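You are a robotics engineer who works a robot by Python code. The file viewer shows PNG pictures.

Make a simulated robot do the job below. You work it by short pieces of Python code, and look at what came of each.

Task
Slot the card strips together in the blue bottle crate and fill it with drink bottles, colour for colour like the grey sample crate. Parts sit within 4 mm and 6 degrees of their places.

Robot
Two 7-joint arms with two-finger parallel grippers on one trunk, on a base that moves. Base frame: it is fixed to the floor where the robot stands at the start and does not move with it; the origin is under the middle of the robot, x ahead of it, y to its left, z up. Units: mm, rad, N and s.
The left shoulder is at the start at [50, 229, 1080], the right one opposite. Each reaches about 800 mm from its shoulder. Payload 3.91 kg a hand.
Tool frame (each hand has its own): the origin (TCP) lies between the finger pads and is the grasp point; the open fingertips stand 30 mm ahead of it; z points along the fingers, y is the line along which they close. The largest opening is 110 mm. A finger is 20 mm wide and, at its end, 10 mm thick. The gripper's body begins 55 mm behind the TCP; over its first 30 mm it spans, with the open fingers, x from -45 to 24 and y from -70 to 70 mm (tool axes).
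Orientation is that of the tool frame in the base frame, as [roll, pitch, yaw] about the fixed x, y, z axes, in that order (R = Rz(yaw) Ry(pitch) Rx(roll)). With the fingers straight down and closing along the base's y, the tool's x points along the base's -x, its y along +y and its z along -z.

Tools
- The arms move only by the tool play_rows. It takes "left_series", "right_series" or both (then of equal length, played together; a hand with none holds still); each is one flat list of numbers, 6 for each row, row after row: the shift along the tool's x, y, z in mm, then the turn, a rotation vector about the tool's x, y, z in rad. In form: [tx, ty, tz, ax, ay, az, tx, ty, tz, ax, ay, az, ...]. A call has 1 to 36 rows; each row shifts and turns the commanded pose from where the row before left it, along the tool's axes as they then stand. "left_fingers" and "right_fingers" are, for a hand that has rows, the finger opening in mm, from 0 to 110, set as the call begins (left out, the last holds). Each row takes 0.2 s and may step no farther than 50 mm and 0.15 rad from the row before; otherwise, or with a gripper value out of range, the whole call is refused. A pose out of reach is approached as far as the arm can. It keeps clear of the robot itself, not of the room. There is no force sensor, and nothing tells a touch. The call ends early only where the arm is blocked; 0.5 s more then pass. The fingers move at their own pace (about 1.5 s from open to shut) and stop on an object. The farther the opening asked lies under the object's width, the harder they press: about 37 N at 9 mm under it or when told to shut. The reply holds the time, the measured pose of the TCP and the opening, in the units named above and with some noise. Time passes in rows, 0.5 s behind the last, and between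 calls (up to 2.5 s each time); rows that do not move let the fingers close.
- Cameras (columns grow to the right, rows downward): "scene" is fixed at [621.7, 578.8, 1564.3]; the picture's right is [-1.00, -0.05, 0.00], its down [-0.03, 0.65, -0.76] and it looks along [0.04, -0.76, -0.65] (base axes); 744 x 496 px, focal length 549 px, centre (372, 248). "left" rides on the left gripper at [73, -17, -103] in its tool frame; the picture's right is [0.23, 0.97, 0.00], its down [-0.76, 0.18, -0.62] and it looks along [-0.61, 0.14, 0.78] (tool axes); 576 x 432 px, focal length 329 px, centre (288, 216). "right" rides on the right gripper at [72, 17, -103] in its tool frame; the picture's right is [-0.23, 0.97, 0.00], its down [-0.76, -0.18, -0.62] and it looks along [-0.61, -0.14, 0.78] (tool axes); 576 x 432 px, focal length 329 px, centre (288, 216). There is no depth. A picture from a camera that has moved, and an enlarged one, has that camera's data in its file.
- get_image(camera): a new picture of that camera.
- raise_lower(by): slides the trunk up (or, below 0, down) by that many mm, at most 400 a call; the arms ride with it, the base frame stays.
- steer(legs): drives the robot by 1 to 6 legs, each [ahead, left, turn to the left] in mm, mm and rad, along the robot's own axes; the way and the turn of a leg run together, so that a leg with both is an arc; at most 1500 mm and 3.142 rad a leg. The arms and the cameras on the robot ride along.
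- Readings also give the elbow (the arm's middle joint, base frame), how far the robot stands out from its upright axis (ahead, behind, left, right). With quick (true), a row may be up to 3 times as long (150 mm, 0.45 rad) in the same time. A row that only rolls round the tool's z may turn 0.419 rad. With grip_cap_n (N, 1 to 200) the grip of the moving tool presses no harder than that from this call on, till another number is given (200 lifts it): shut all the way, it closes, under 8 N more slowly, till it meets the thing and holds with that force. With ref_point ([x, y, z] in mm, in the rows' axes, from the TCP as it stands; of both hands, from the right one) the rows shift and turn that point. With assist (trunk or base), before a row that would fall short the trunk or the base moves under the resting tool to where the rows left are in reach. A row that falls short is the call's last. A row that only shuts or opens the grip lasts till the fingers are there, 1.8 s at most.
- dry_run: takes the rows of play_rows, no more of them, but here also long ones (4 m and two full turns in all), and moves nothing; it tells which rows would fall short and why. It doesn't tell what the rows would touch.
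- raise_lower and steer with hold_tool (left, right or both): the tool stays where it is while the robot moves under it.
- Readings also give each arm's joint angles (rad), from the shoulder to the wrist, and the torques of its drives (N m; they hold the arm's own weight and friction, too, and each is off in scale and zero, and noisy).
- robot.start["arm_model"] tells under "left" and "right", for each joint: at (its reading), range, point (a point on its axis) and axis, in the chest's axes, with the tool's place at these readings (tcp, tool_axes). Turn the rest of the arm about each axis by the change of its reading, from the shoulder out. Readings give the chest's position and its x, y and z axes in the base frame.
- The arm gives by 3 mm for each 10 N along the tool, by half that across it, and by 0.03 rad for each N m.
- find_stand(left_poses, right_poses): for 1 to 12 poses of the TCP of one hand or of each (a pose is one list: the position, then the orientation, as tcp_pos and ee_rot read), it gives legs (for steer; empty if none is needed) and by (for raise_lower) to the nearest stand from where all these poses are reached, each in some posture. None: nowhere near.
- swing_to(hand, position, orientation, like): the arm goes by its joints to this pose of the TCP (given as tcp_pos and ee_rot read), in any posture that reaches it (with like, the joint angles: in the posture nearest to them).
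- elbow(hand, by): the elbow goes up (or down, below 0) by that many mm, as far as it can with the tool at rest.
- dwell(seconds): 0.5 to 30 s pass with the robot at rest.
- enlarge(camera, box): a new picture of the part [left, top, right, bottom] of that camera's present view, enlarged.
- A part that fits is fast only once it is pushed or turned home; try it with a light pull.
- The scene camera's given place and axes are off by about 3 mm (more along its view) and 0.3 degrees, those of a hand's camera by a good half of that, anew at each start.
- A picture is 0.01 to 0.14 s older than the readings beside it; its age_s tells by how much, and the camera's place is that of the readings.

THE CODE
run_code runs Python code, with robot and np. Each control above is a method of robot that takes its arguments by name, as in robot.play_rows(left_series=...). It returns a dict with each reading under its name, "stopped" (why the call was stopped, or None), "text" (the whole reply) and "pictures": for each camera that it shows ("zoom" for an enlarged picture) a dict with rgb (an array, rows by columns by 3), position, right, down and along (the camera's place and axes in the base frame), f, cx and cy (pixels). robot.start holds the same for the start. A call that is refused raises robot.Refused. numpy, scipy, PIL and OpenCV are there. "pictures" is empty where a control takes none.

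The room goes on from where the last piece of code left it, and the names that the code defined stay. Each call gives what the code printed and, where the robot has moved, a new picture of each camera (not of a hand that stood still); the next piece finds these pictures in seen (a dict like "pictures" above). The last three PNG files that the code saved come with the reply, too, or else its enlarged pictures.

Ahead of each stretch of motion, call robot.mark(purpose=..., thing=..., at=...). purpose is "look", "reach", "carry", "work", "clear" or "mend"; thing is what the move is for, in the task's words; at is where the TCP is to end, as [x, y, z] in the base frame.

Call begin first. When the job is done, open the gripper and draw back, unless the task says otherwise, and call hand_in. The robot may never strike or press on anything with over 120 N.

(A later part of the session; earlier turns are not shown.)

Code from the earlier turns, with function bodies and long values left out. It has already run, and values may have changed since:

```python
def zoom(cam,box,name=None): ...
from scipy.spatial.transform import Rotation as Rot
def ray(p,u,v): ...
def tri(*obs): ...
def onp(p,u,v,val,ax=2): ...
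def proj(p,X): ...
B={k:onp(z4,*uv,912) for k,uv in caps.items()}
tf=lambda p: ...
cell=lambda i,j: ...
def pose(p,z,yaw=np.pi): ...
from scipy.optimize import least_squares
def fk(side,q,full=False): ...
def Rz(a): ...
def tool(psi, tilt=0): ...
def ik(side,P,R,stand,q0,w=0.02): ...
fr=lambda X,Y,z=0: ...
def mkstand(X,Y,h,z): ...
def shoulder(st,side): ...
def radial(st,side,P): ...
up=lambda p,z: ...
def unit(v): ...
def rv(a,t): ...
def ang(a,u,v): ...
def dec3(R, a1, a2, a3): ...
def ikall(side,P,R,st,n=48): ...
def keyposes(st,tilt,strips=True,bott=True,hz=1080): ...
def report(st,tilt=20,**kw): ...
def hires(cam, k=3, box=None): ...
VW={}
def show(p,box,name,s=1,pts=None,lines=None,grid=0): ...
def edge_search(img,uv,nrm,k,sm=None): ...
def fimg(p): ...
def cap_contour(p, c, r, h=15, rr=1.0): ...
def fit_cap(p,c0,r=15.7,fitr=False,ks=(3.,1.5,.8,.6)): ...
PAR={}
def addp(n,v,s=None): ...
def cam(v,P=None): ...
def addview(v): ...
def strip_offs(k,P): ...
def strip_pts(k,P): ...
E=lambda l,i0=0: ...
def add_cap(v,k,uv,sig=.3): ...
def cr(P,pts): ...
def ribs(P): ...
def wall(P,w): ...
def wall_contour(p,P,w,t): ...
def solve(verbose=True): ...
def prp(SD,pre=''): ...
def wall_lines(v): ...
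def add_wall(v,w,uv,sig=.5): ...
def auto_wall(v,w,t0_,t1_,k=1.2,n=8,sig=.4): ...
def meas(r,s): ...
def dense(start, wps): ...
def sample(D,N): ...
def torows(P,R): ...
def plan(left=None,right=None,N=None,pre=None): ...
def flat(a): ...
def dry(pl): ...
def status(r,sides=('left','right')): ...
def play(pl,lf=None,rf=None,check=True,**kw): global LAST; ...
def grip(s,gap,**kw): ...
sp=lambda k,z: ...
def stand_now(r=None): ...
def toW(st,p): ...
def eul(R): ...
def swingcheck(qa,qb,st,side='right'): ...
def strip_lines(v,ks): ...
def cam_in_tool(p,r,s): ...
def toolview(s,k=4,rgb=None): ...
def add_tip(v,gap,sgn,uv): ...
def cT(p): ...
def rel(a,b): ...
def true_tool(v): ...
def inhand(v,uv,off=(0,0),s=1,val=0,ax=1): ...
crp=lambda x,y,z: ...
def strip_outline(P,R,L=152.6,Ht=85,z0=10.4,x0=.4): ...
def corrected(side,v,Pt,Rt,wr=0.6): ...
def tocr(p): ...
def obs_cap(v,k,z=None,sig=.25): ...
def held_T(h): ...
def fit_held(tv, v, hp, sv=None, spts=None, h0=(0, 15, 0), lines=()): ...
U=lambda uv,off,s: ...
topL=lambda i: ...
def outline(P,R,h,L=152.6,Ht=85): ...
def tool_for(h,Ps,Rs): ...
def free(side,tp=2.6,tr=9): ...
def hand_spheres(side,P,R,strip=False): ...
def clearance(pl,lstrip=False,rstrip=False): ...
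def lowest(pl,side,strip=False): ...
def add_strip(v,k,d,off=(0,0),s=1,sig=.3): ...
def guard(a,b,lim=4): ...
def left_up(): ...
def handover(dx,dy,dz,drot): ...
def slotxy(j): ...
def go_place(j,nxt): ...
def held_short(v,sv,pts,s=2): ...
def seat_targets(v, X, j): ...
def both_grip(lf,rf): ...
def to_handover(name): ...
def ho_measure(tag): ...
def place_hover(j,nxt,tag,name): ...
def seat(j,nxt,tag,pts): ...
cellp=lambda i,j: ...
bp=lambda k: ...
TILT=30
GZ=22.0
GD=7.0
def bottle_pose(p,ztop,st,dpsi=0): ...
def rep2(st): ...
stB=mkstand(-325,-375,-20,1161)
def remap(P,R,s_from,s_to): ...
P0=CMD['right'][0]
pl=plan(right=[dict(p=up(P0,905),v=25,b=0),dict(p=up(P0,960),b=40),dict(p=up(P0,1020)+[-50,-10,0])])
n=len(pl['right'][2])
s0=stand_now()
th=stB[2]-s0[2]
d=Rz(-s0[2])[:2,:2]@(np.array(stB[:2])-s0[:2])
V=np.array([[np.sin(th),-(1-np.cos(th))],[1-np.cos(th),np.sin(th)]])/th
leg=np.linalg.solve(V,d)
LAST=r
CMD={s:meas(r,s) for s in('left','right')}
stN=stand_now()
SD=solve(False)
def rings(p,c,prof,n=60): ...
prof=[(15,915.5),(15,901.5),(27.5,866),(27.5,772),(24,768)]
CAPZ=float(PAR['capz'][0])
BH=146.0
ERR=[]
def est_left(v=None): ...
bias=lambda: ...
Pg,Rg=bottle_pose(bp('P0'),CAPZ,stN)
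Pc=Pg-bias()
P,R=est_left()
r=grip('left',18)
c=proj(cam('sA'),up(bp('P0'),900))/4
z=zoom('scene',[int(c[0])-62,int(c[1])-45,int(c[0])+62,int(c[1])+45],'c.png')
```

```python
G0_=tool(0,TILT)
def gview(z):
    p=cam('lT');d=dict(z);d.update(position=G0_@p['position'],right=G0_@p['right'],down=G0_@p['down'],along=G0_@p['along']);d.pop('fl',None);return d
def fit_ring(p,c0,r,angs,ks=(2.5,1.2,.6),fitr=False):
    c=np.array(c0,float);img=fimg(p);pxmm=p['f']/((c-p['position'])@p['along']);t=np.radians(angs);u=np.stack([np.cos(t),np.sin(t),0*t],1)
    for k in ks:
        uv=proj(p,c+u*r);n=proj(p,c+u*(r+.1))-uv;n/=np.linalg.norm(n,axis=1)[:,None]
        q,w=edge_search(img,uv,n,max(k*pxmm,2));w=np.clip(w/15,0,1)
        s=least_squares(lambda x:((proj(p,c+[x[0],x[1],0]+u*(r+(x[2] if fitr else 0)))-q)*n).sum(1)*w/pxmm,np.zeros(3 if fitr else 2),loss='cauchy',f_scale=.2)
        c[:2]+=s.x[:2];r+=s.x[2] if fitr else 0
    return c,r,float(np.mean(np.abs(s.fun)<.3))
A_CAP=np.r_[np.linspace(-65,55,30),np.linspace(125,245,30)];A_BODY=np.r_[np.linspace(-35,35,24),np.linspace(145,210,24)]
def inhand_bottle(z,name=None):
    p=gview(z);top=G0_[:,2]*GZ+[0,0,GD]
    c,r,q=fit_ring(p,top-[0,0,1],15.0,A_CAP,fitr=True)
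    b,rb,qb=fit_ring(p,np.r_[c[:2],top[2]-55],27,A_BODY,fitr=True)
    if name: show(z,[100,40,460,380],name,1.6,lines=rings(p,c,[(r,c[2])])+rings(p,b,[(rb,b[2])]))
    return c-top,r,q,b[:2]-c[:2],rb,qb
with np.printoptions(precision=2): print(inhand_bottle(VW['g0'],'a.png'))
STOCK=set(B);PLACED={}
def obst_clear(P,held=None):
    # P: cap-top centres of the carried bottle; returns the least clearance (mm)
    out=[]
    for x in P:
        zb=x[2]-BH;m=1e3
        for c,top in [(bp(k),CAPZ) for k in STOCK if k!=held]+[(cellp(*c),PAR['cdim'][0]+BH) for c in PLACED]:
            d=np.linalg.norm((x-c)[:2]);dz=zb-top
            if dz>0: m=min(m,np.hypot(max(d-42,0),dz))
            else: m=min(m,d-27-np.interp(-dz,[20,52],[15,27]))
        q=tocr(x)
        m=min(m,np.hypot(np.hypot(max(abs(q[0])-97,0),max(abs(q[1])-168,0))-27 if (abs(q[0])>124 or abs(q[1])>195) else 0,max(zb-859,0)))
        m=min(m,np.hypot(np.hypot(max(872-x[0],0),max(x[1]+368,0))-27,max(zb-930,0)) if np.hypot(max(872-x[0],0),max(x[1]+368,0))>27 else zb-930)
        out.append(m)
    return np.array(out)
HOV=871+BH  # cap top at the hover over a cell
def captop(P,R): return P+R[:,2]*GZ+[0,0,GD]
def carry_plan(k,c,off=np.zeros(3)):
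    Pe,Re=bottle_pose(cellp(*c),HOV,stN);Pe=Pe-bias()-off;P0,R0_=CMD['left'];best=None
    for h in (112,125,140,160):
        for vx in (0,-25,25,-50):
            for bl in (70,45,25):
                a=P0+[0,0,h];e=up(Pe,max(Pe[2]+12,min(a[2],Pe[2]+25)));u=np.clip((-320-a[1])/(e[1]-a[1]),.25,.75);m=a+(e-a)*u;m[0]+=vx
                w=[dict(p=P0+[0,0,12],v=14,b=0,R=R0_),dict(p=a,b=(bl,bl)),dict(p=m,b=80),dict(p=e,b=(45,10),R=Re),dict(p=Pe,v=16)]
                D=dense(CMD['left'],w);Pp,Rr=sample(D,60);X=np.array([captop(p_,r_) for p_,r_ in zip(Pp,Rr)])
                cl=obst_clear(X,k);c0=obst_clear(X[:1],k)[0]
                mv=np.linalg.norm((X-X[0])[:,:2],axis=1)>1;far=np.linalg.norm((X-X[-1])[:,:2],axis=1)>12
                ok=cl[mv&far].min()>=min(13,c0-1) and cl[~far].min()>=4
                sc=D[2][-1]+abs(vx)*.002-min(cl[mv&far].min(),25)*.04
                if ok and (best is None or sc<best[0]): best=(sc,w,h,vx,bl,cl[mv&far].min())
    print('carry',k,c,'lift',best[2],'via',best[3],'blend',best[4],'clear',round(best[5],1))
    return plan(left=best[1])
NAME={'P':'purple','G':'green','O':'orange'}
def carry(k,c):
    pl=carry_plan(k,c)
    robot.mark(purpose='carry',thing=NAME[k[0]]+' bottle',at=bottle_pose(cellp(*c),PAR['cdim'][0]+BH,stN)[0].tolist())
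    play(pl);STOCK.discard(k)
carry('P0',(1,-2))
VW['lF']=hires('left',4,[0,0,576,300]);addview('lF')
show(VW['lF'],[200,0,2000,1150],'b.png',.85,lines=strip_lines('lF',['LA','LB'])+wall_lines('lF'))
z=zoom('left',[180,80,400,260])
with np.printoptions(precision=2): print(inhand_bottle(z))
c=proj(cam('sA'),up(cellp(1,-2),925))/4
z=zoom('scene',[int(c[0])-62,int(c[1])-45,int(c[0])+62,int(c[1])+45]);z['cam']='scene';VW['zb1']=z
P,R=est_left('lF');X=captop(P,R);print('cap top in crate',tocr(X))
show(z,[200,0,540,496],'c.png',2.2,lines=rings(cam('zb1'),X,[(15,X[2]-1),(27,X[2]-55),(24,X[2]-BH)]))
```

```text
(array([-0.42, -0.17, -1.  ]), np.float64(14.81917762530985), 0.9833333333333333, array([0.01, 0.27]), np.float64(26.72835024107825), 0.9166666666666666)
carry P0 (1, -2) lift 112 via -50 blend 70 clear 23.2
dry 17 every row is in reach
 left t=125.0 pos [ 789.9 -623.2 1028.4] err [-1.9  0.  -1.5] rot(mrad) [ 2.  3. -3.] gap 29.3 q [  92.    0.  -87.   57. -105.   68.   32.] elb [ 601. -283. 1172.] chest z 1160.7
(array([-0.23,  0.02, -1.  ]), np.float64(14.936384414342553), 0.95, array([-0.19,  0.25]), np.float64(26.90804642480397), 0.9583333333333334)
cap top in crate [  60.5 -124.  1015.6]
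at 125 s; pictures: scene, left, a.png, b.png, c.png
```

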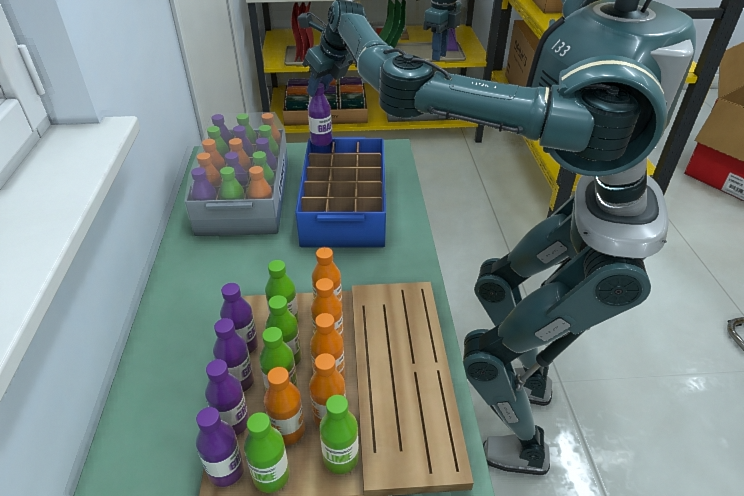

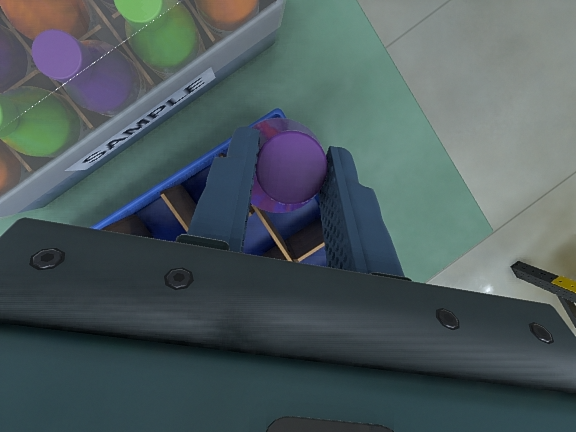

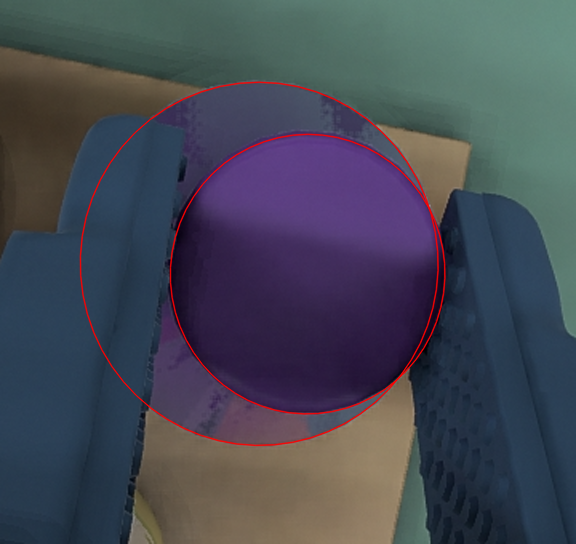

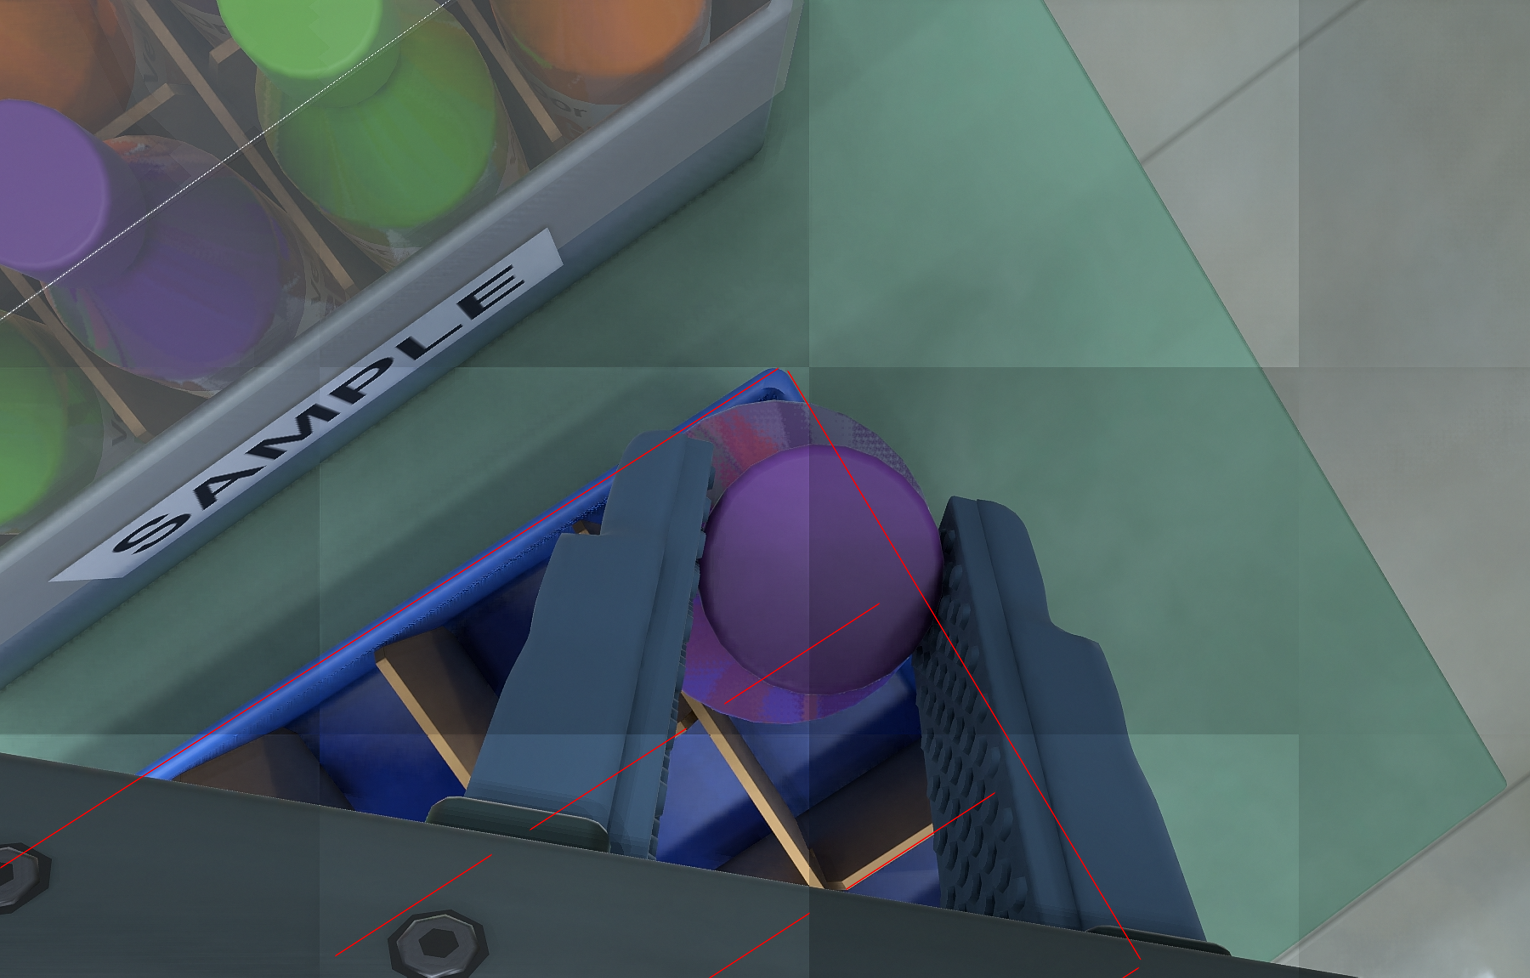

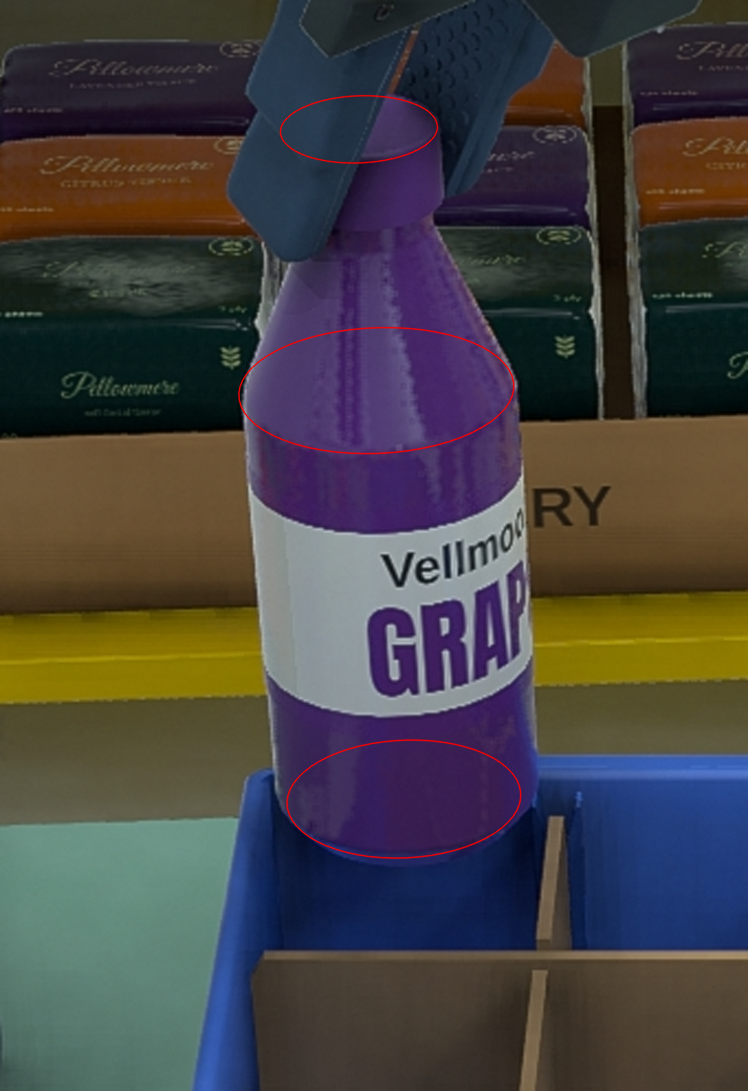

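```python
auto_wall('lF','x+',.13,.4,k=1.5,sig=.3)
add_strip('lF','LA',{1:(845,884)},(200,0),.85,.4)
SD=solve(False);prp(SD,'c');prp(SD,'v_lF')
cellp=lambda i,j:crp(62.5*i+0.1,62.0*j+(0.4 if abs(j)<2 else 0.2),0)
def place_fix(c,v=None,name=None):
    P,R=est_left(v) if v is None else true_tool(v)
    z=zoom('left',[180,80,400,260]);d,r,q,tl,rb,qb=inhand_bottle(z,name)
    assert q>.6 and abs(r-14.9)<.5 and np.linalg.norm(d[:2])<3.5,('cap in hand',d,r,q)
    if qb<.5: print('body ring weak',qb);tl=np.zeros(2)
    assert np.linalg.norm(tl)<1.5,('bottle tilted',tl)
    tl=(tl-[0,.2])*.6
    W=R@G0_.T;top=G0_[:,2]*GZ+[0,0,GD]
    ct=P+W@(top+[d[0],d[1],0]);cb=P+W@(top+[d[0]+tl[0]*BH/54,d[1]+tl[1]*BH/54,-BH])
    mid=cb*.7+ct*.3;sh=up(cellp(*c),0)-up(mid,0)
    print('in hand',d[:2].round(2),'tilt',tl.round(2),'top',tocr(ct),'bottom',tocr(cb),'shift',sh[:2]);assert np.linalg.norm(sh)<5
    ERR.append(P-CMD['left'][0]+[0,0,.8])
    return CMD['left'][0]+sh,CMD['left'][0][2]-(cb[2]-PAR['cdim'][0])
Pt,zf=place_fix((1,-2),'lF');print(Pt,zf)
play(plan(left=[dict(p=up(Pt,Pt[2]-7),v=8,b=2),dict(p=up(Pt,Pt[2]-35),v=10)]))
assert free('left',3.5,12)
play(plan(left=[dict(p=up(Pt,zf+10),v=22,b=2),dict(p=up(Pt,zf-1),v=6)]));print(LAST['left_joint torques'])
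c=proj(cam('sA'),up(cellp(1,-2),890))/4
z=zoom('scene',[int(c[0])-62,int(c[1])-45,int(c[0])+62,int(c[1])+45],'a.png');z['cam']='scene';VW['zb1']=z
cc_,r_,q=fit_cap(cam('zb1'),up(cellp(1,-2),912),r=15);print(tocr(cc_),q)
```

```text
lF x+ off mm -1.47 good 0.90625 g 31.0
c_scene [ 0.85 -2.12  4.55 -0.19  3.56  1.6 ] +- [0.95 0.7  0.89 0.58 0.86 0.92]
c_left [-0.81  0.76  2.57 -4.95 -0.31 -1.52] +- [0.27 0.35 0.39 1.22 1.23 1.08]
c_right [ 1.11 -0.37  3.39  1.49 -0.66  1.13] +- [0.21 0.31 0.34 0.89 0.76 0.72]
capz [916.52] +- [0.37]
crate [ 733.57 -509.24    2.48] +- [0.23 0.26 0.05]
cdim [766.19 858.39  94.8  156.03 146.86   3.57   1.84] +- [0.69 0.39 0.13 0.15 0.58 0.14 0.17]
v_lF [ 0.25  0.77  0.11 -0.94  0.34 -0.1 ] +- [0.43 0.42 0.53 1.08 1.08 1.17]
in hand [-0.3 -0. ] tilt [-0.1  0. ] top [  60.4 -123.6 1014.9] bottom [  59.5 -123.   868.9] shift [ 2.9 -0.5]
[ 794.7 -623.7 1029.9] 927.253997211391
dry 6 every row is in reach
 left t=126.5 pos [ 794.4 -622.1  993.2] err [-0.3  1.6 -1.7] rot(mrad) [ 2.  3. -3.] gap 29.3 q [  89.   -0.  -89.   57. -107.   65.   32.] elb [ 602. -289. 1155.] chest z 1160.7
dry 7 every row is in reach
 left t=128.2 pos [ 793.9 -623.1  927.1] err [-0.8  0.6  0.8] rot(mrad) [ 3.  2. -3.] gap 29.3 q [  83.   -1.  -92.   55. -110.   59.   33.] elb [ 598. -290. 1121.] chest z 1160.8
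[13.55, -0.69, 3.87, 0.05, -0.34, -0.46, 0.07]
[  63.7 -128.4  912. ] 0.953125
at 128 s; pictures: scene, left, a.png
```

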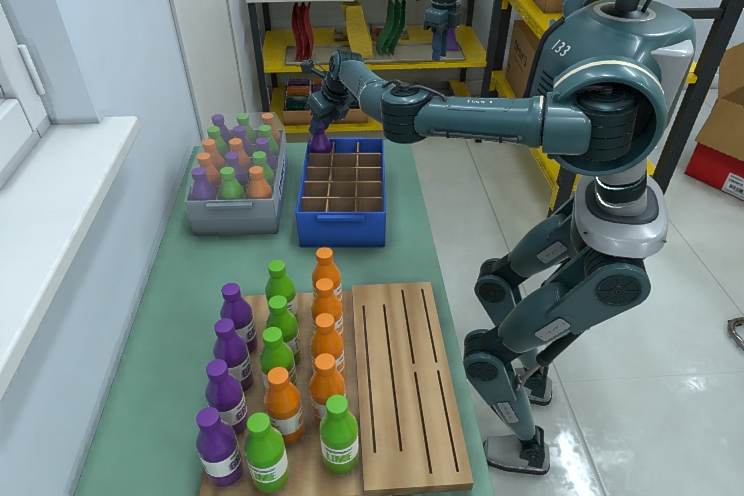

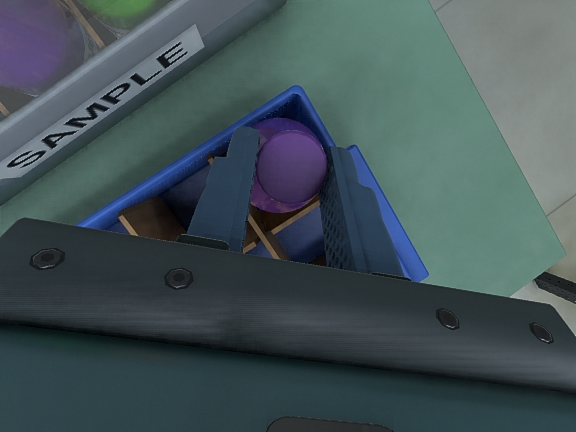

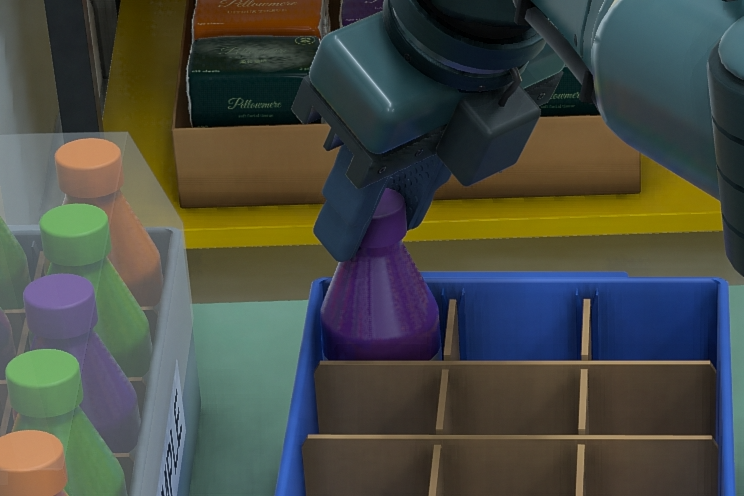

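```python
BH=149.0;HOV=871+BH
def tips_clear(pl,k,placed_last):
    # least gap between the finger tips and any cap on the way
    m=1e3;caps_=[up(bp(x),CAPZ) for x in STOCK]+[up(cellp(*c),915.5) for c in PLACED]
    P,R=pl['left'][:2];Pi=np.concatenate([np.linspace(P[i],P[i+1],6) for i in range(len(P)-1)]);Ri=np.repeat(R[1:],6,0)
    pts=np.array([[x,y,z] for x in(-10,0,10) for y in(-32,-22,22,32) for z in(30,15)])
    for p_,r_ in zip(Pi,Ri):
        X=p_+pts@r_.T
        for c in caps_:
            d=np.maximum(np.linalg.norm((X-c)[:,:2],axis=1)-15,0);m=min(m,np.hypot(d,np.maximum(X[:,2]-c[2],0)).min())
    return m
def release(k,c):
    robot.mark(purpose='clear',thing=NAME[k[0]]+' bottle',at=(CMD['left'][0]+[0,0,60]).tolist())
    r=grip('left',44);assert r['left_finger_gap']>40;PLACED[c]=k
PICKERR=[np.array([1.0,0.2,-1.0])]
def fetch(k):
    Pg,Rg=bottle_pose(bp(k),CAPZ,stN);Pc=Pg-np.mean(PICKERR[-3:],0);P0,R0_=CMD['left']
    robot.mark(purpose='reach',thing=NAME[k[0]]+' bottle',at=Pg.tolist())
    pl=plan(left=[dict(p=P0+[0,0,14],R=R0_,v=22,b=0),dict(p=P0+[0,0,68],b=(50,60)),dict(p=Pc+[0,0,68],b=(60,50)),dict(p=Pc+[0,0,14],R=Rg,b=0),dict(p=Pc,v=14)])
    m=tips_clear(pl,k,None);assert m>4,m
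    play(pl)
    P,R=est_left();PICKERR.append(P-CMD['left'][0])
    z=zoom('left',[180,80,400,260]);d,r,q,tl,rb,qb=inhand_bottle(z)
    print(k,'tips clear',round(m,1),'cap between fingers',d[:2].round(1),'r',round(r,2),'q',round(q,2),'pred',(G0_@(R.T@(up(bp(k),CAPZ-GD)-P)-[0,0,GZ])).round(1))
    assert q>.6 and np.linalg.norm(d[:2])<3.5
    r=grip('left',18);assert 27<r['left_finger_gap']<31.5
PLERR=[np.array([-1.2,.8,-1.6])]
def carry(k,c):
    global ERR
    ERR=PLERR[-3:]
    pl=carry_plan(k,c)
    robot.mark(purpose='carry',thing=NAME[k[0]]+' bottle',at=bottle_pose(cellp(*c),PAR['cdim'][0]+BH,stN)[0].tolist())
    play(pl);STOCK.discard(k)
def check_view(tag):
    v='l'+tag;VW[v]=hires('left',3,[96,0,480,280]);addview(v)
    show(VW[v],[200,0,1500,860],'b.png',1,lines=strip_lines(v,['LA','LB'])+wall_lines(v));return v
release('P0',(1,-2));fetch('G0');carry('G0',(0,-2))
v=check_view('G0')
Pt,zf=place_fix((0,-2),None,'a.png');print(Pt,zf)
```

```text
left t=128.8 pos [ 794.  -623.3  926.4] err [-0.7  0.4  0.1] rot(mrad) [ 3.  2. -3.] gap 44.3 q [  83.   -1.  -92.   55. -110.   59.   33.] elb [ 597. -287. 1118.] chest z 1160.7
dry 17 every row is in reach
 left t=132.5 pos [ 806.3 -118.5  931.6] err [1.9 2.7 2.1] rot(mrad) [ 3. -1. -7.] gap 44.3 q [  83.   71.  -94.  101. -121.   63.   60.] elb [ 485.   56. 1148.] chest z 1163.2
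G0 tips clear 6.5 cap between fingers [-1.7 -1.5] r 14.64 q 0.97 pred [-2.  -1.9 -2.6]
 left t=133.3 pos [ 806.3 -118.7  931.7] err [1.9 2.5 2.2] rot(mrad) [ 3. -1. -7.] gap 28.9 q [  83.   71.  -94.  101. -121.   63.   60.] elb [ 485.   56. 1148.] chest z 1163.2
carry G0 (0, -2) lift 112 via 0 blend 70 clear 13.5
dry 17 every row is in reach
 left t=137.1 pos [ 730.7 -626.  1033.5] err [-1.8 -0.1 -0.2] rot(mrad) [1. 1. 1.] gap 28.9 q [  94.    4.  -89.   74. -106.   69.   41.] elb [ 607. -263. 1180.] chest z 1161.4
Traceback (most recent call last):
  File "code64", line 40, in <module>
    Pt,zf=place_fix((0,-2),None,'a.png');print(Pt,zf)
          ~~~~~~~~~^^^^^^^^^^^^^^^^^^^^^
  File "code63", line 9, in place_fix
    assert q>.6 and abs(r-14.9)<.5 and np.linalg.norm(d[:2])<3.5,('cap in hand',d,r,q)
           ^^^^^^^^^^^^^^^^^^^^^^^^^^^^^^^^^^^^^^^^^^^^^^^^^^^^^
AssertionError: ('cap in hand', array([-0.7,  0.5, -1. ]), np.float64(15.487615825490128), 0.85)
at 137 s; pictures: scene, left, b.png, a.png
```

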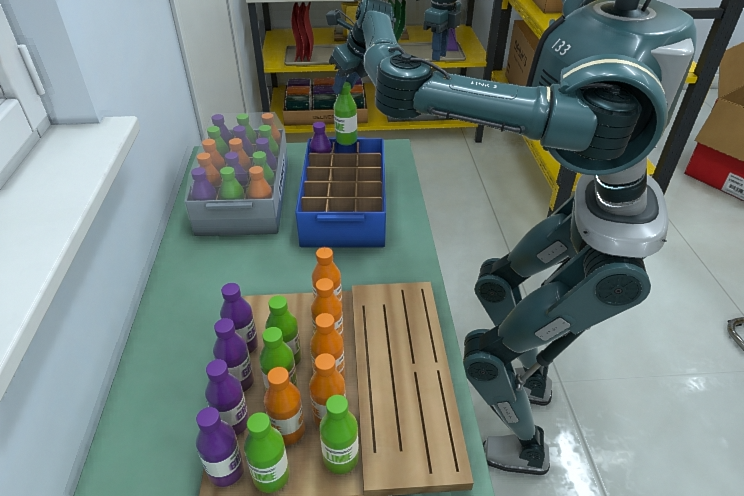

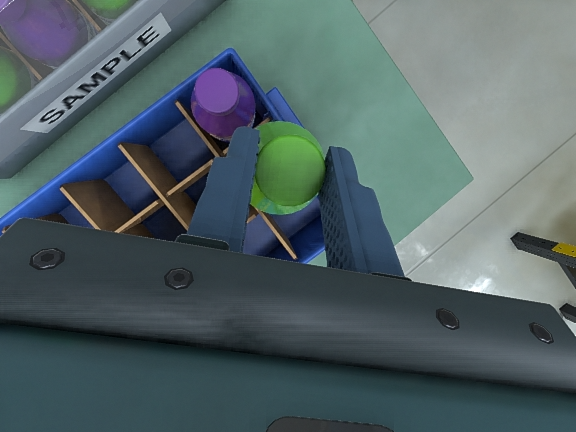

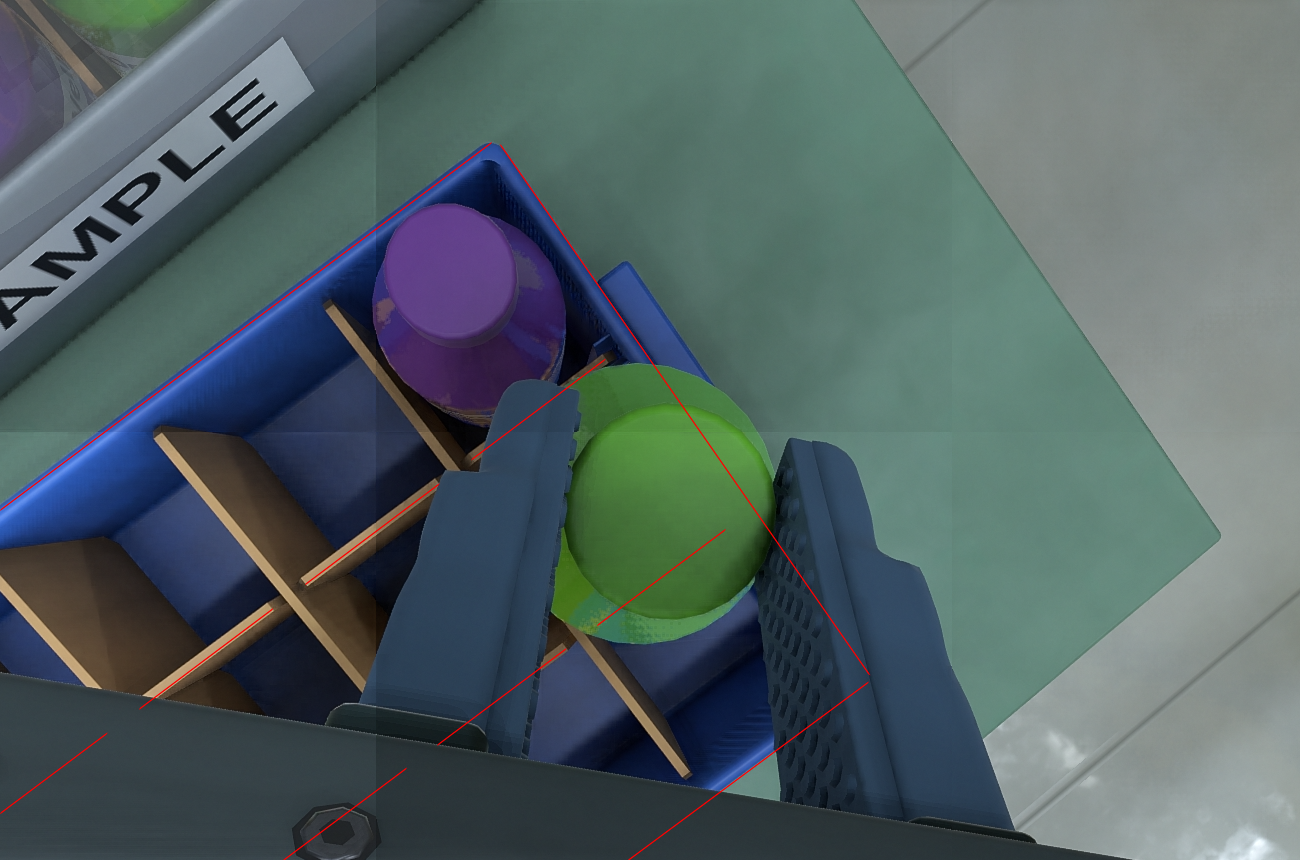

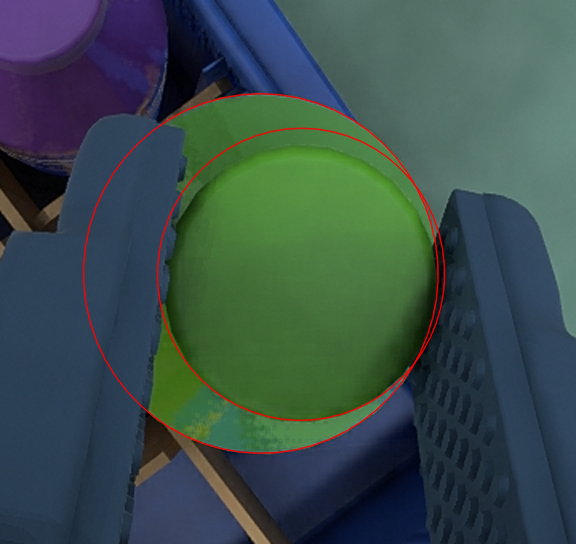

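```python
def ring_search(p,c0,r,angs,span=3.5):
    # best overall edge score on a grid, then a fine fit
    img=fimg(p);t=np.radians(angs);u=np.stack([np.cos(t),np.sin(t),0*t],1);best=(-1,None)
    g=np.arange(-span,span+.01,.25)
    for dx in g:
        for dy in g:
            c=c0+[dx,dy,0];a=proj(p,c+u*(r-.25));b=proj(p,c+u*(r+.25))
            ia=img[np.clip(a[:,1].astype(int),0,img.shape[0]-1),np.clip(a[:,0].astype(int),0,img.shape[1]-1)];ib=img[np.clip(b[:,1].astype(int),0,img.shape[0]-1),np.clip(b[:,0].astype(int),0,img.shape[1]-1)]
            s=np.sqrt(np.minimum(np.linalg.norm(ia-ib,axis=1),25)).mean()
            if s>best[0]: best=(s,c)
    return fit_ring(p,best[1],r,angs,ks=(.5,.4),fitr=True)
DZ=0.0
def inhand_bottle(z,name=None,dz=None):
    dz=DZ if dz is None else dz
    p=gview(z);top=G0_[:,2]*GZ+[0,0,GD+dz]
    c,r,q=ring_search(p,top-[0,0,1],14.9,A_CAP)
    b,rb,qb=ring_search(p,np.r_[c[:2],top[2]-55],26.85,A_BODY,2)
    if name: show(z,[100,40,460,380],name,1.3,lines=rings(p,c,[(r,c[2])])+rings(p,b,[(rb,b[2])]))
    return c-top,r,q,b[:2]-c[:2],rb,qb
def place_fix(c,v=None,name=None):
    P,R=est_left(v) if v is None else true_tool(v)
    z=zoom('left',[180,80,400,260]);d,r,q,tl,rb,qb=inhand_bottle(z,name)
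    assert q>.6 and abs(r-14.9)<.4 and np.linalg.norm(d[:2])<3.6,('cap in hand',d,r,q)
    if qb<.5 or abs(rb-26.85)>.6: print('body ring weak',qb,rb);tl=np.array([0,.2])
    assert np.linalg.norm(tl)<1.5,('bottle tilted',tl)
    tl=(tl-[0,.2])*.6
    W=R@G0_.T;top=G0_[:,2]*GZ+[0,0,GD+DZ]
    ct=P+W@(top+[d[0],d[1],0]);cb=P+W@(top+[d[0]+tl[0]*BH/54,d[1]+tl[1]*BH/54,-BH])
    mid=cb*.7+ct*.3;sh=up(cellp(*c),0)-up(mid,0)
    print(c,'in hand',d[:2].round(2),'r',round(r,2),round(rb,2),'tilt',tl.round(2),'top',tocr(ct),'bottom',tocr(cb),'shift',sh[:2]);assert np.linalg.norm(sh)<5.5 and cb[2]>861
    PLERR.append(P-CMD['left'][0])
    return CMD['left'][0]+sh,CMD['left'][0][2]-(cb[2]-PAR['cdim'][0])
def fetch(k):
    global DZ,DX
    Pg,Rg=bottle_pose(bp(k),CAPZ,stN);Pc=Pg-np.mean(PICKERR[-3:],0);P0,R0_=CMD['left']
    robot.mark(purpose='reach',thing=NAME[k[0]]+' bottle',at=Pg.tolist())
    pl=plan(left=[dict(p=P0+[0,0,14],R=R0_,v=22,b=0),dict(p=P0+[0,0,68],b=(50,60)),dict(p=Pc+[0,0,68],b=(60,50)),dict(p=Pc+[0,0,14],R=Rg,b=0),dict(p=Pc,v=14)])
    m=tips_clear(pl,k,None);assert m>4,m
    play(pl)
    P,R=est_left();PICKERR.append(P-CMD['left'][0]);pred=G0_@(R.T@(up(bp(k),CAPZ-GD)-P)-[0,0,GZ]);DZ=pred[2]
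    z=zoom('left',[180,80,400,260]);d,r,q,tl,rb,qb=inhand_bottle(z);DX=d[0]
    print(k,'tips clear',round(m,1),'cap between fingers',d[:2].round(1),'r',round(r,2),'q',round(q,2),'pred',pred.round(1))
    assert q>.6 and np.linalg.norm(d[:2])<3.6 and abs(DZ)<4
    r=grip('left',18);assert 27<r['left_finger_gap']<31.5
def carry(k,c):
    global ERR
    ERR=PLERR[-3:]
    Re=bottle_pose(cellp(*c),HOV,stN)[1]
    pl=carry_plan(k,c,Re@G0_.T@np.array([DX,0,DZ]))
    robot.mark(purpose='carry',thing=NAME[k[0]]+' bottle',at=bottle_pose(cellp(*c),PAR['cdim'][0]+BH,stN)[0].tolist())
    play(pl);STOCK.discard(k)
def lower(Pt,zf):
    play(plan(left=[dict(p=up(Pt,Pt[2]-7),v=9,b=3),dict(p=up(Pt,Pt[2]-30),v=11,b=0),dict(p=up(Pt,zf+8),v=26,b=0),dict(p=up(Pt,zf-0.3),v=7)]))
    P,R=meas(LAST,'left');assert abs(P[2]-CMD['left'][0][2])<4.5 and free('left',5.5,14)
DZ=-2.6
Pt,zf=place_fix((0,-2),None,'a.png');print(Pt,zf)
cc_,r_,q=fit_cap(cam('lG0'),up(cellp(1,-2),915.3),r=15);print('first bottle',tocr(cc_),q)
```

```text
(0, -2) in hand [-1.7  0. ] r 14.93 26.91 tilt [-0.1 -0.5] top [  -1.1 -123.5 1018.5] bottom [  -2.6 -124.2  869.5] shift [2.2 0.3]
[ 734.7 -625.6 1033.7] 930.3263663113557
first bottle [  63.6 -123.1  915.3] 0.9583333333333334
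at 137 s; pictures: a.png
```

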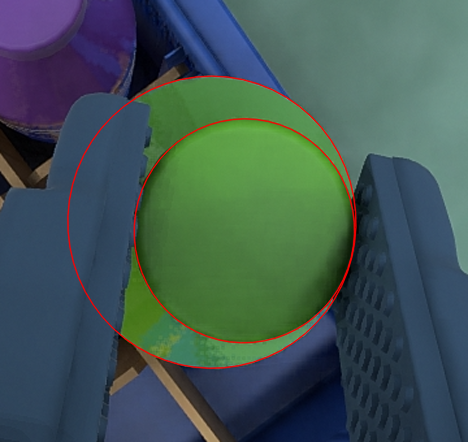

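```python
lower(Pt,zf)
release('G0',(0,-2));fetch('O0');carry('O0',(-1,-2))
v=check_view('O0')
Pt,zf=place_fix((-1,-2),None,'a.png');print(Pt,zf)
```

```text
dry 9 every row is in reach
 left t=139.3 pos [ 734.9 -624.1  930. ] err [ 0.2  1.5 -0. ] rot(mrad) [-3. -1.  0.] gap 28.9 q [  85.    4.  -96.   73. -113.   60.   44.] elb [ 602. -266. 1134.] chest z 1158.8
 left t=139.8 pos [ 734.9 -624.2  930.2] err [0.2 1.4 0.2] rot(mrad) [-1. -2.  1.] gap 44.0 q [  85.    4.  -96.   73. -113.   60.   44.] elb [ 602. -266. 1134.] chest z 1158.7
dry 17 every row is in reach
 left t=143.5 pos [ 723.6 -156.   928.1] err [-0.4  3.2 -0.1] rot(mrad) [ 8. -2. -8.] gap 44.0 q [  86.   77.  -99.  121. -127.   67.   71.] elb [ 455.   75. 1152.] chest z 1161.1
O0 tips clear 4.8 cap between fingers [ 1.9 -1.5] r 14.86 q 1.0 pred [ 2.  -1.6 -0.2]
 left t=144.3 pos [ 723.4 -156.3  928.3] err [-0.6  2.9  0.1] rot(mrad) [ 7. -4. -1.] gap 29.1 q [  86.   77.  -99.  121. -127.   68.   72.] elb [ 459.   74. 1153.] chest z 1161.1
carry O0 (-1, -2) lift 112 via 0 blend 70 clear 15.1
dry 17 every row is in reach
 left t=148.1 pos [ 668.1 -624.9 1033.3] err [-1.3  1.2  0. ] rot(mrad) [ 3.  1. -0.] gap 29.1 q [  95.    6.  -90.   87. -106.   70.   48.] elb [ 606. -254. 1189.] chest z 1161.5
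(-1, -2) in hand [2. 0.] r 14.9 26.86 tilt [-0.1 -0.5] top [ -62.  -123.4 1021. ] bottom [ -63.5 -123.6  872. ] shift [ 0.7 -0.2]
[ 670.1 -626.3 1033.3] 927.4693792522528
at 148 s; pictures: scene, left, b.png, a.png
```

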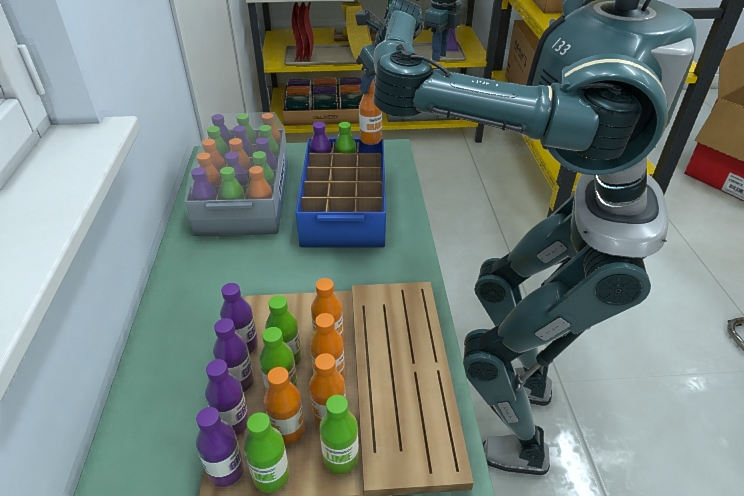

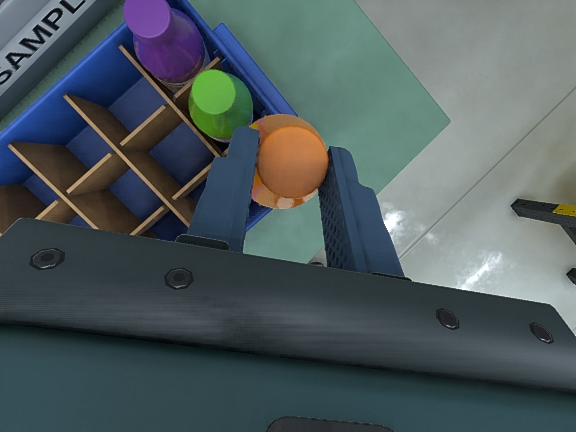

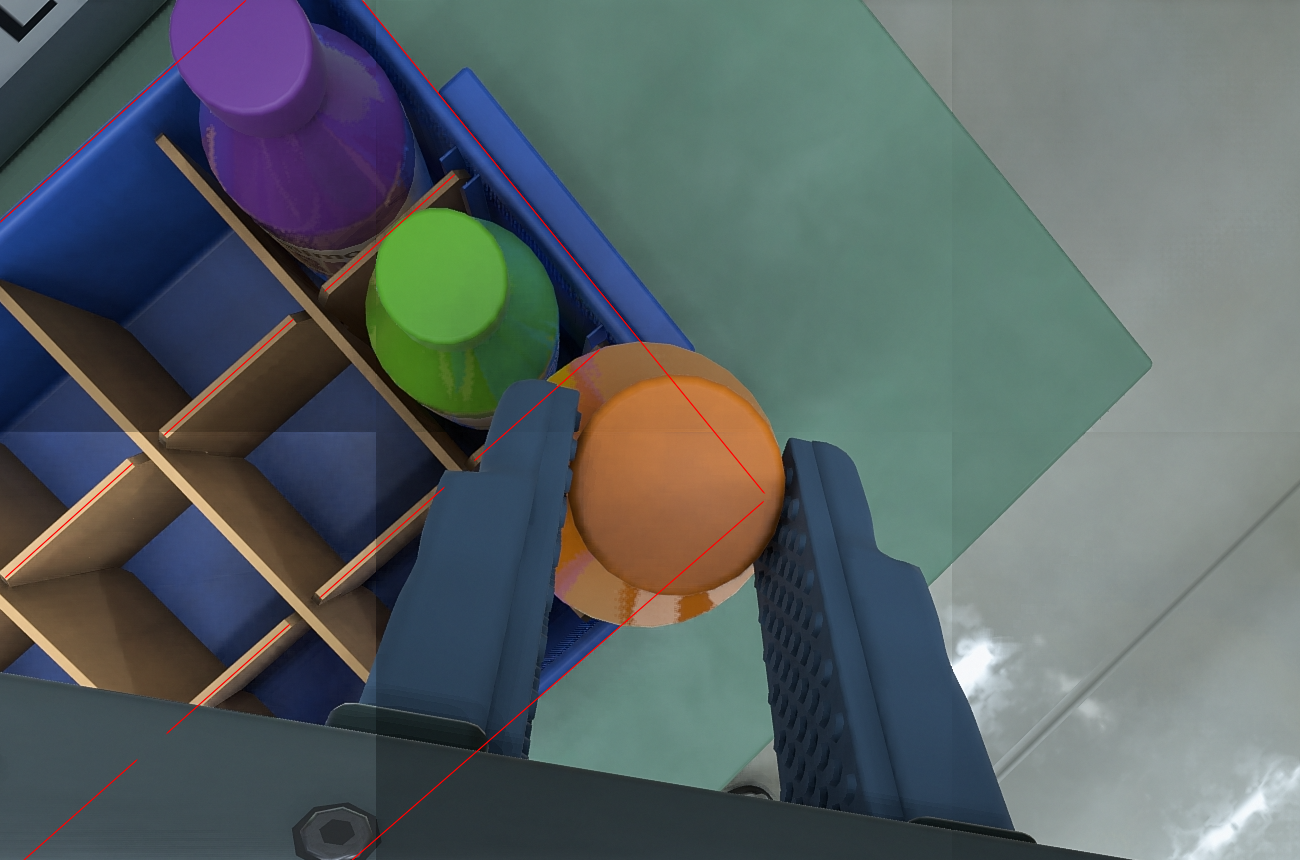

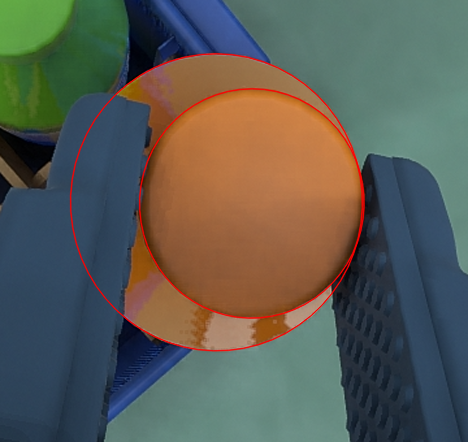

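```python
lower(Pt,zf);release('O0',(-1,-2))
fetch('G1');carry('G1',(1,-1));Pt,zf=place_fix((1,-1));lower(Pt,zf);release('G1',(1,-1))
fetch('P1');carry('P1',(0,-1));v=check_view('P1');Pt,zf=place_fix((0,-1),None,'a.png')
```

```text
dry 9 every row is in reach
 left t=150.1 pos [ 670.  -624.1  927.7] err [-0.1  2.2  0.5] rot(mrad) [ 5. -2. -1.] gap 29.1 q [  87.    6.  -98.   86. -116.   61.   52.] elb [ 606. -254. 1136.] chest z 1159.0
 left t=150.9 pos [ 668.9 -625.3  926.6] err [-1.2  1.  -0.6] rot(mrad) [ 5. -4. -7.] gap 44.1 q [  87.    6.  -98.   86. -116.   61.   51.] elb [ 610. -255. 1136.] chest z 1158.9
dry 20 every row is in reach
 left t=155.3 pos [788.4 -37.8 929.6] err [0.6 1.  1.4] rot(mrad) [ 2.  3. -9.] gap 44.1 q [  88.   80. -100.  100. -119.   61.   61.] elb [ 445.   81. 1160.] chest z 1163.4
G1 tips clear 5.8 cap between fingers [0.5 1.9] r 14.89 q 0.98 pred [ 0.1  1.4 -1.6]
 left t=156.1 pos [788.5 -37.8 929.4] err [0.7 1.  1.2] rot(mrad) [ 2.  4. -0.] gap 29.1 q [  88.   80. -100.  100. -119.   62.   62.] elb [ 446.   79. 1156.] chest z 1163.4
carry G1 (1, -1) lift 112 via 0 blend 70 clear 16.6
dry 18 every row is in reach
 left t=160.1 pos [ 788.4 -561.  1034.4] err [-2.3  0.7  0.1] rot(mrad) [ 4. -4. -1.] gap 29.1 q [  96.   12.  -92.   73. -104.   68.   41.] elb [ 610. -222. 1190.] chest z 1158.2
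(1, -1) in hand [ 0.5 -0.1] r 14.97 26.94 tilt [-0.   0.2] top [  62.9  -62.2 1020.3] bottom [ 63.7 -61.2 871.3] shift [-0.9 -0.1]
dry 9 every row is in reach
 left t=162.1 pos [ 787.7 -560.4  931. ] err [-2.1  1.4  2.1] rot(mrad) [ 4. -4. -0.] gap 29.1 q [  86.   12.  -97.   72. -112.   59.   44.] elb [ 612. -224. 1136.] chest z 1158.2
 left t=162.7 pos [ 787.8 -560.6  931.3] err [-2.   1.2  2.4] rot(mrad) [ 3. -3. -1.] gap 43.7 q [  86.   12.  -97.   72. -112.   59.   44.] elb [ 612. -224. 1136.] chest z 1158.2
dry 17 every row is in reach
 left t=166.5 pos [871.9 -63.5 928.7] err [1.2 0.7 1.5] rot(mrad) [ 0.  1. -1.] gap 43.7 q [  87.   65.  -99.   80. -112.   58.   50.] elb [ 506.   36. 1149.] chest z 1161.0
P1 tips clear 5.7 cap between fingers [0.3 2.3] r 14.81 q 0.92 pred [-0.2  1.5  0.5]
 left t=167.3 pos [871.8 -63.3 928.7] err [1.1 0.9 1.5] rot(mrad) [ 0.  1. -1.] gap 29.0 q [  87.   65.  -99.   80. -112.   58.   50.] elb [ 506.   36. 1149.] chest z 1161.0
carry P1 (0, -1) lift 112 via -50 blend 70 clear 14.6
dry 18 every row is in reach
 left t=171.2 pos [ 726.9 -562.7 1030.9] err [-1.8  0.9 -0.9] rot(mrad) [ 7. -3.  2.] gap 29.0 q [  96.   15.  -93.   88. -106.   69.   49.] elb [ 610. -202. 1196.] chest z 1162.4
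(0, -1) in hand [0.5 0.1] r 14.88 26.79 tilt [-0.1  0.3] top [   0.3  -61.  1019.1] bottom [  1.1 -59.4 870.1] shift [-0.7 -1.8]
at 171 s; pictures: scene, left, b.png, a.png
```

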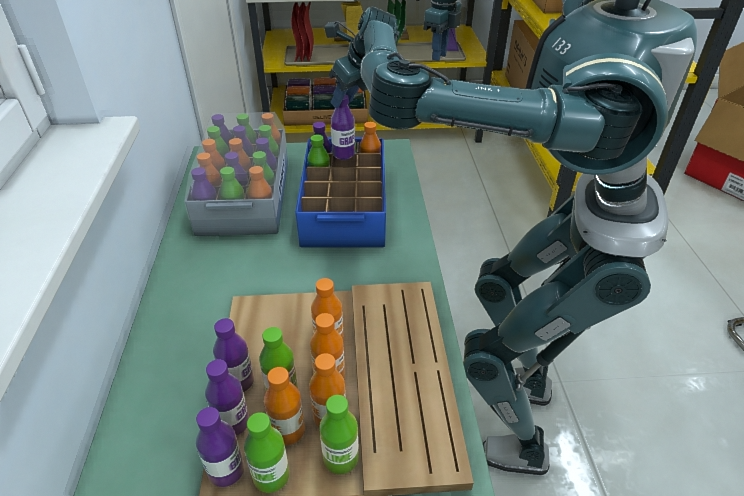

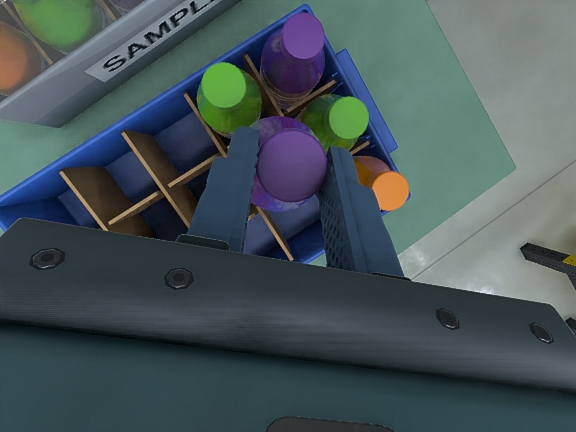

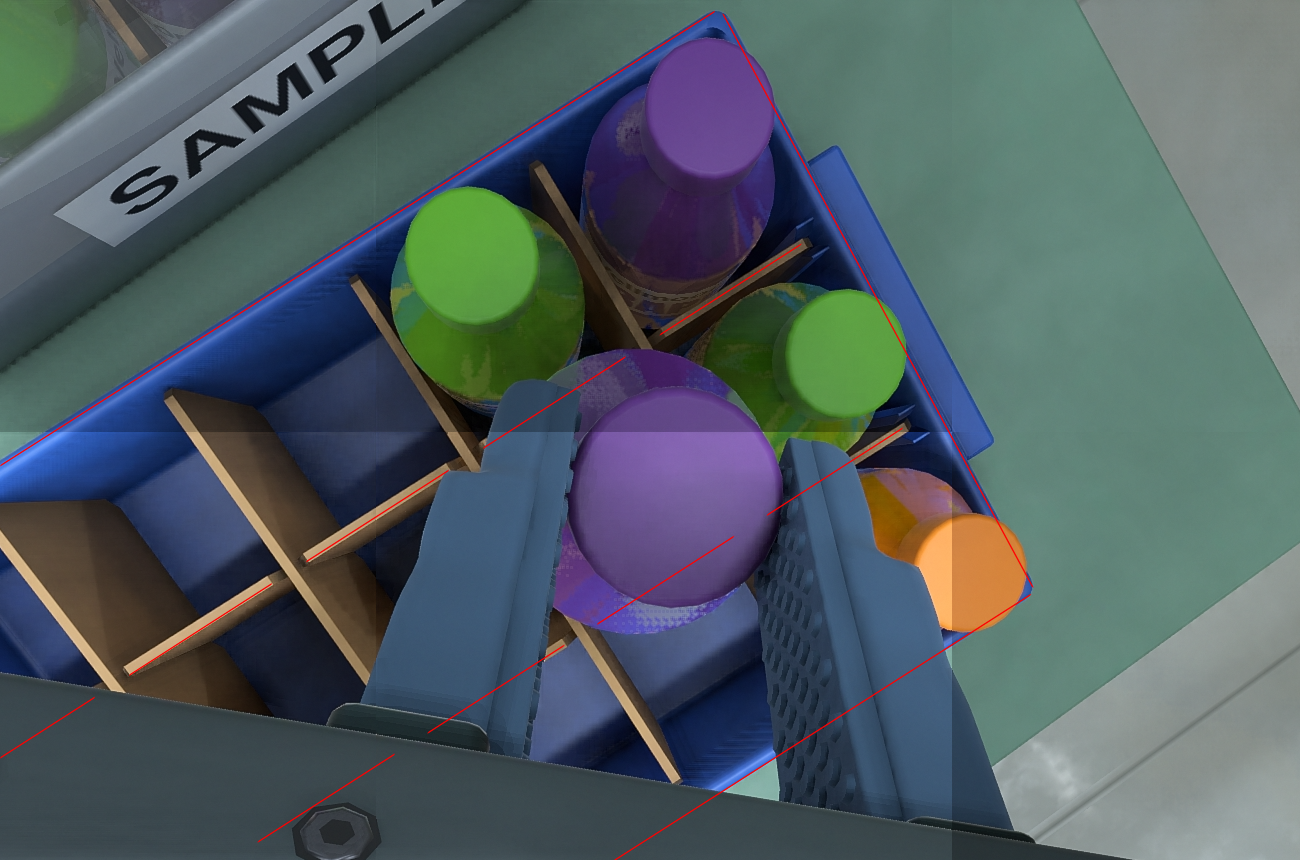

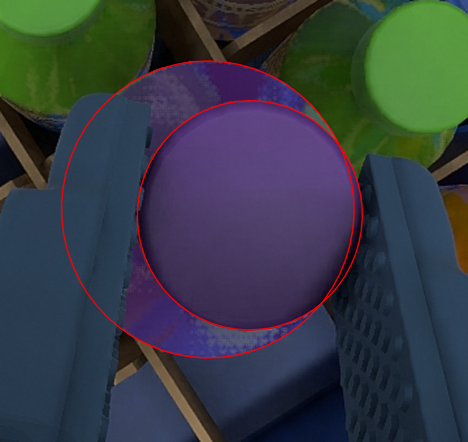

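```python
lower(Pt,zf);release('P1',(0,-1))
def bottle(k,c):
    fetch(k);carry(k,c);Pt,zf=place_fix(c);lower(Pt,zf);release(k,c)
bottle('G2',(-1,-1));bottle('O1',(1,0))
fetch('O2');carry('O2',(0,0));v=check_view('O2');Pt,zf=place_fix((0,0),None,'a.png')
```

```text
dry 9 every row is in reach
 left t=173.4 pos [ 725.9 -563.3  926.7] err [-2.2  2.  -0.9] rot(mrad) [ 5. -4.  0.] gap 29.0 q [  87.   14.  -98.   87. -117.   61.   53.] elb [ 613. -209. 1140.] chest z 1162.4
 left t=174.0 pos [ 726.  -563.3  926.8] err [-2.1  2.  -0.8] rot(mrad) [ 5. -4.  0.] gap 43.7 q [  87.   14.  -98.   87. -117.   61.   53.] elb [ 613. -209. 1140.] chest z 1162.4
dry 19 every row is in reach
 left t=178.3 pos [787.   29.7 927.2] err [ 2.   1.5 -0.2] rot(mrad) [ 5. -1. -1.] gap 43.7 q [  84.   84.  -96.   94. -118.   60.   58.] elb [ 424.   86. 1152.] chest z 1160.8
G2 tips clear 5.8 cap between fingers [ 2.2 -2.9] r 14.93 q 0.98 pred [-2.   0.6  1.6]
Traceback (most recent call last):
  File "code68", line 5, in <module>
    bottle('G2',(-1,-1));bottle('O1',(1,0))
    ~~~~~~^^^^^^^^^^^^^^
  File "code68", line 4, in bottle
    fetch(k);carry(k,c);Pt,zf=place_fix(c);lower(Pt,zf);release(k,c)
    ~~~~~^^^
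  File "code65", line 44, in fetch
    assert q>.6 and np.linalg.norm(d[:2])<3.6 and abs(DZ)<4
           ^^^^^^^^^^^^^^^^^^^^^^^^^^^^^^^^^^^^^^^^^^^^^^^^
AssertionError
at 178 s; pictures: scene, left, 594_zoom.png
```

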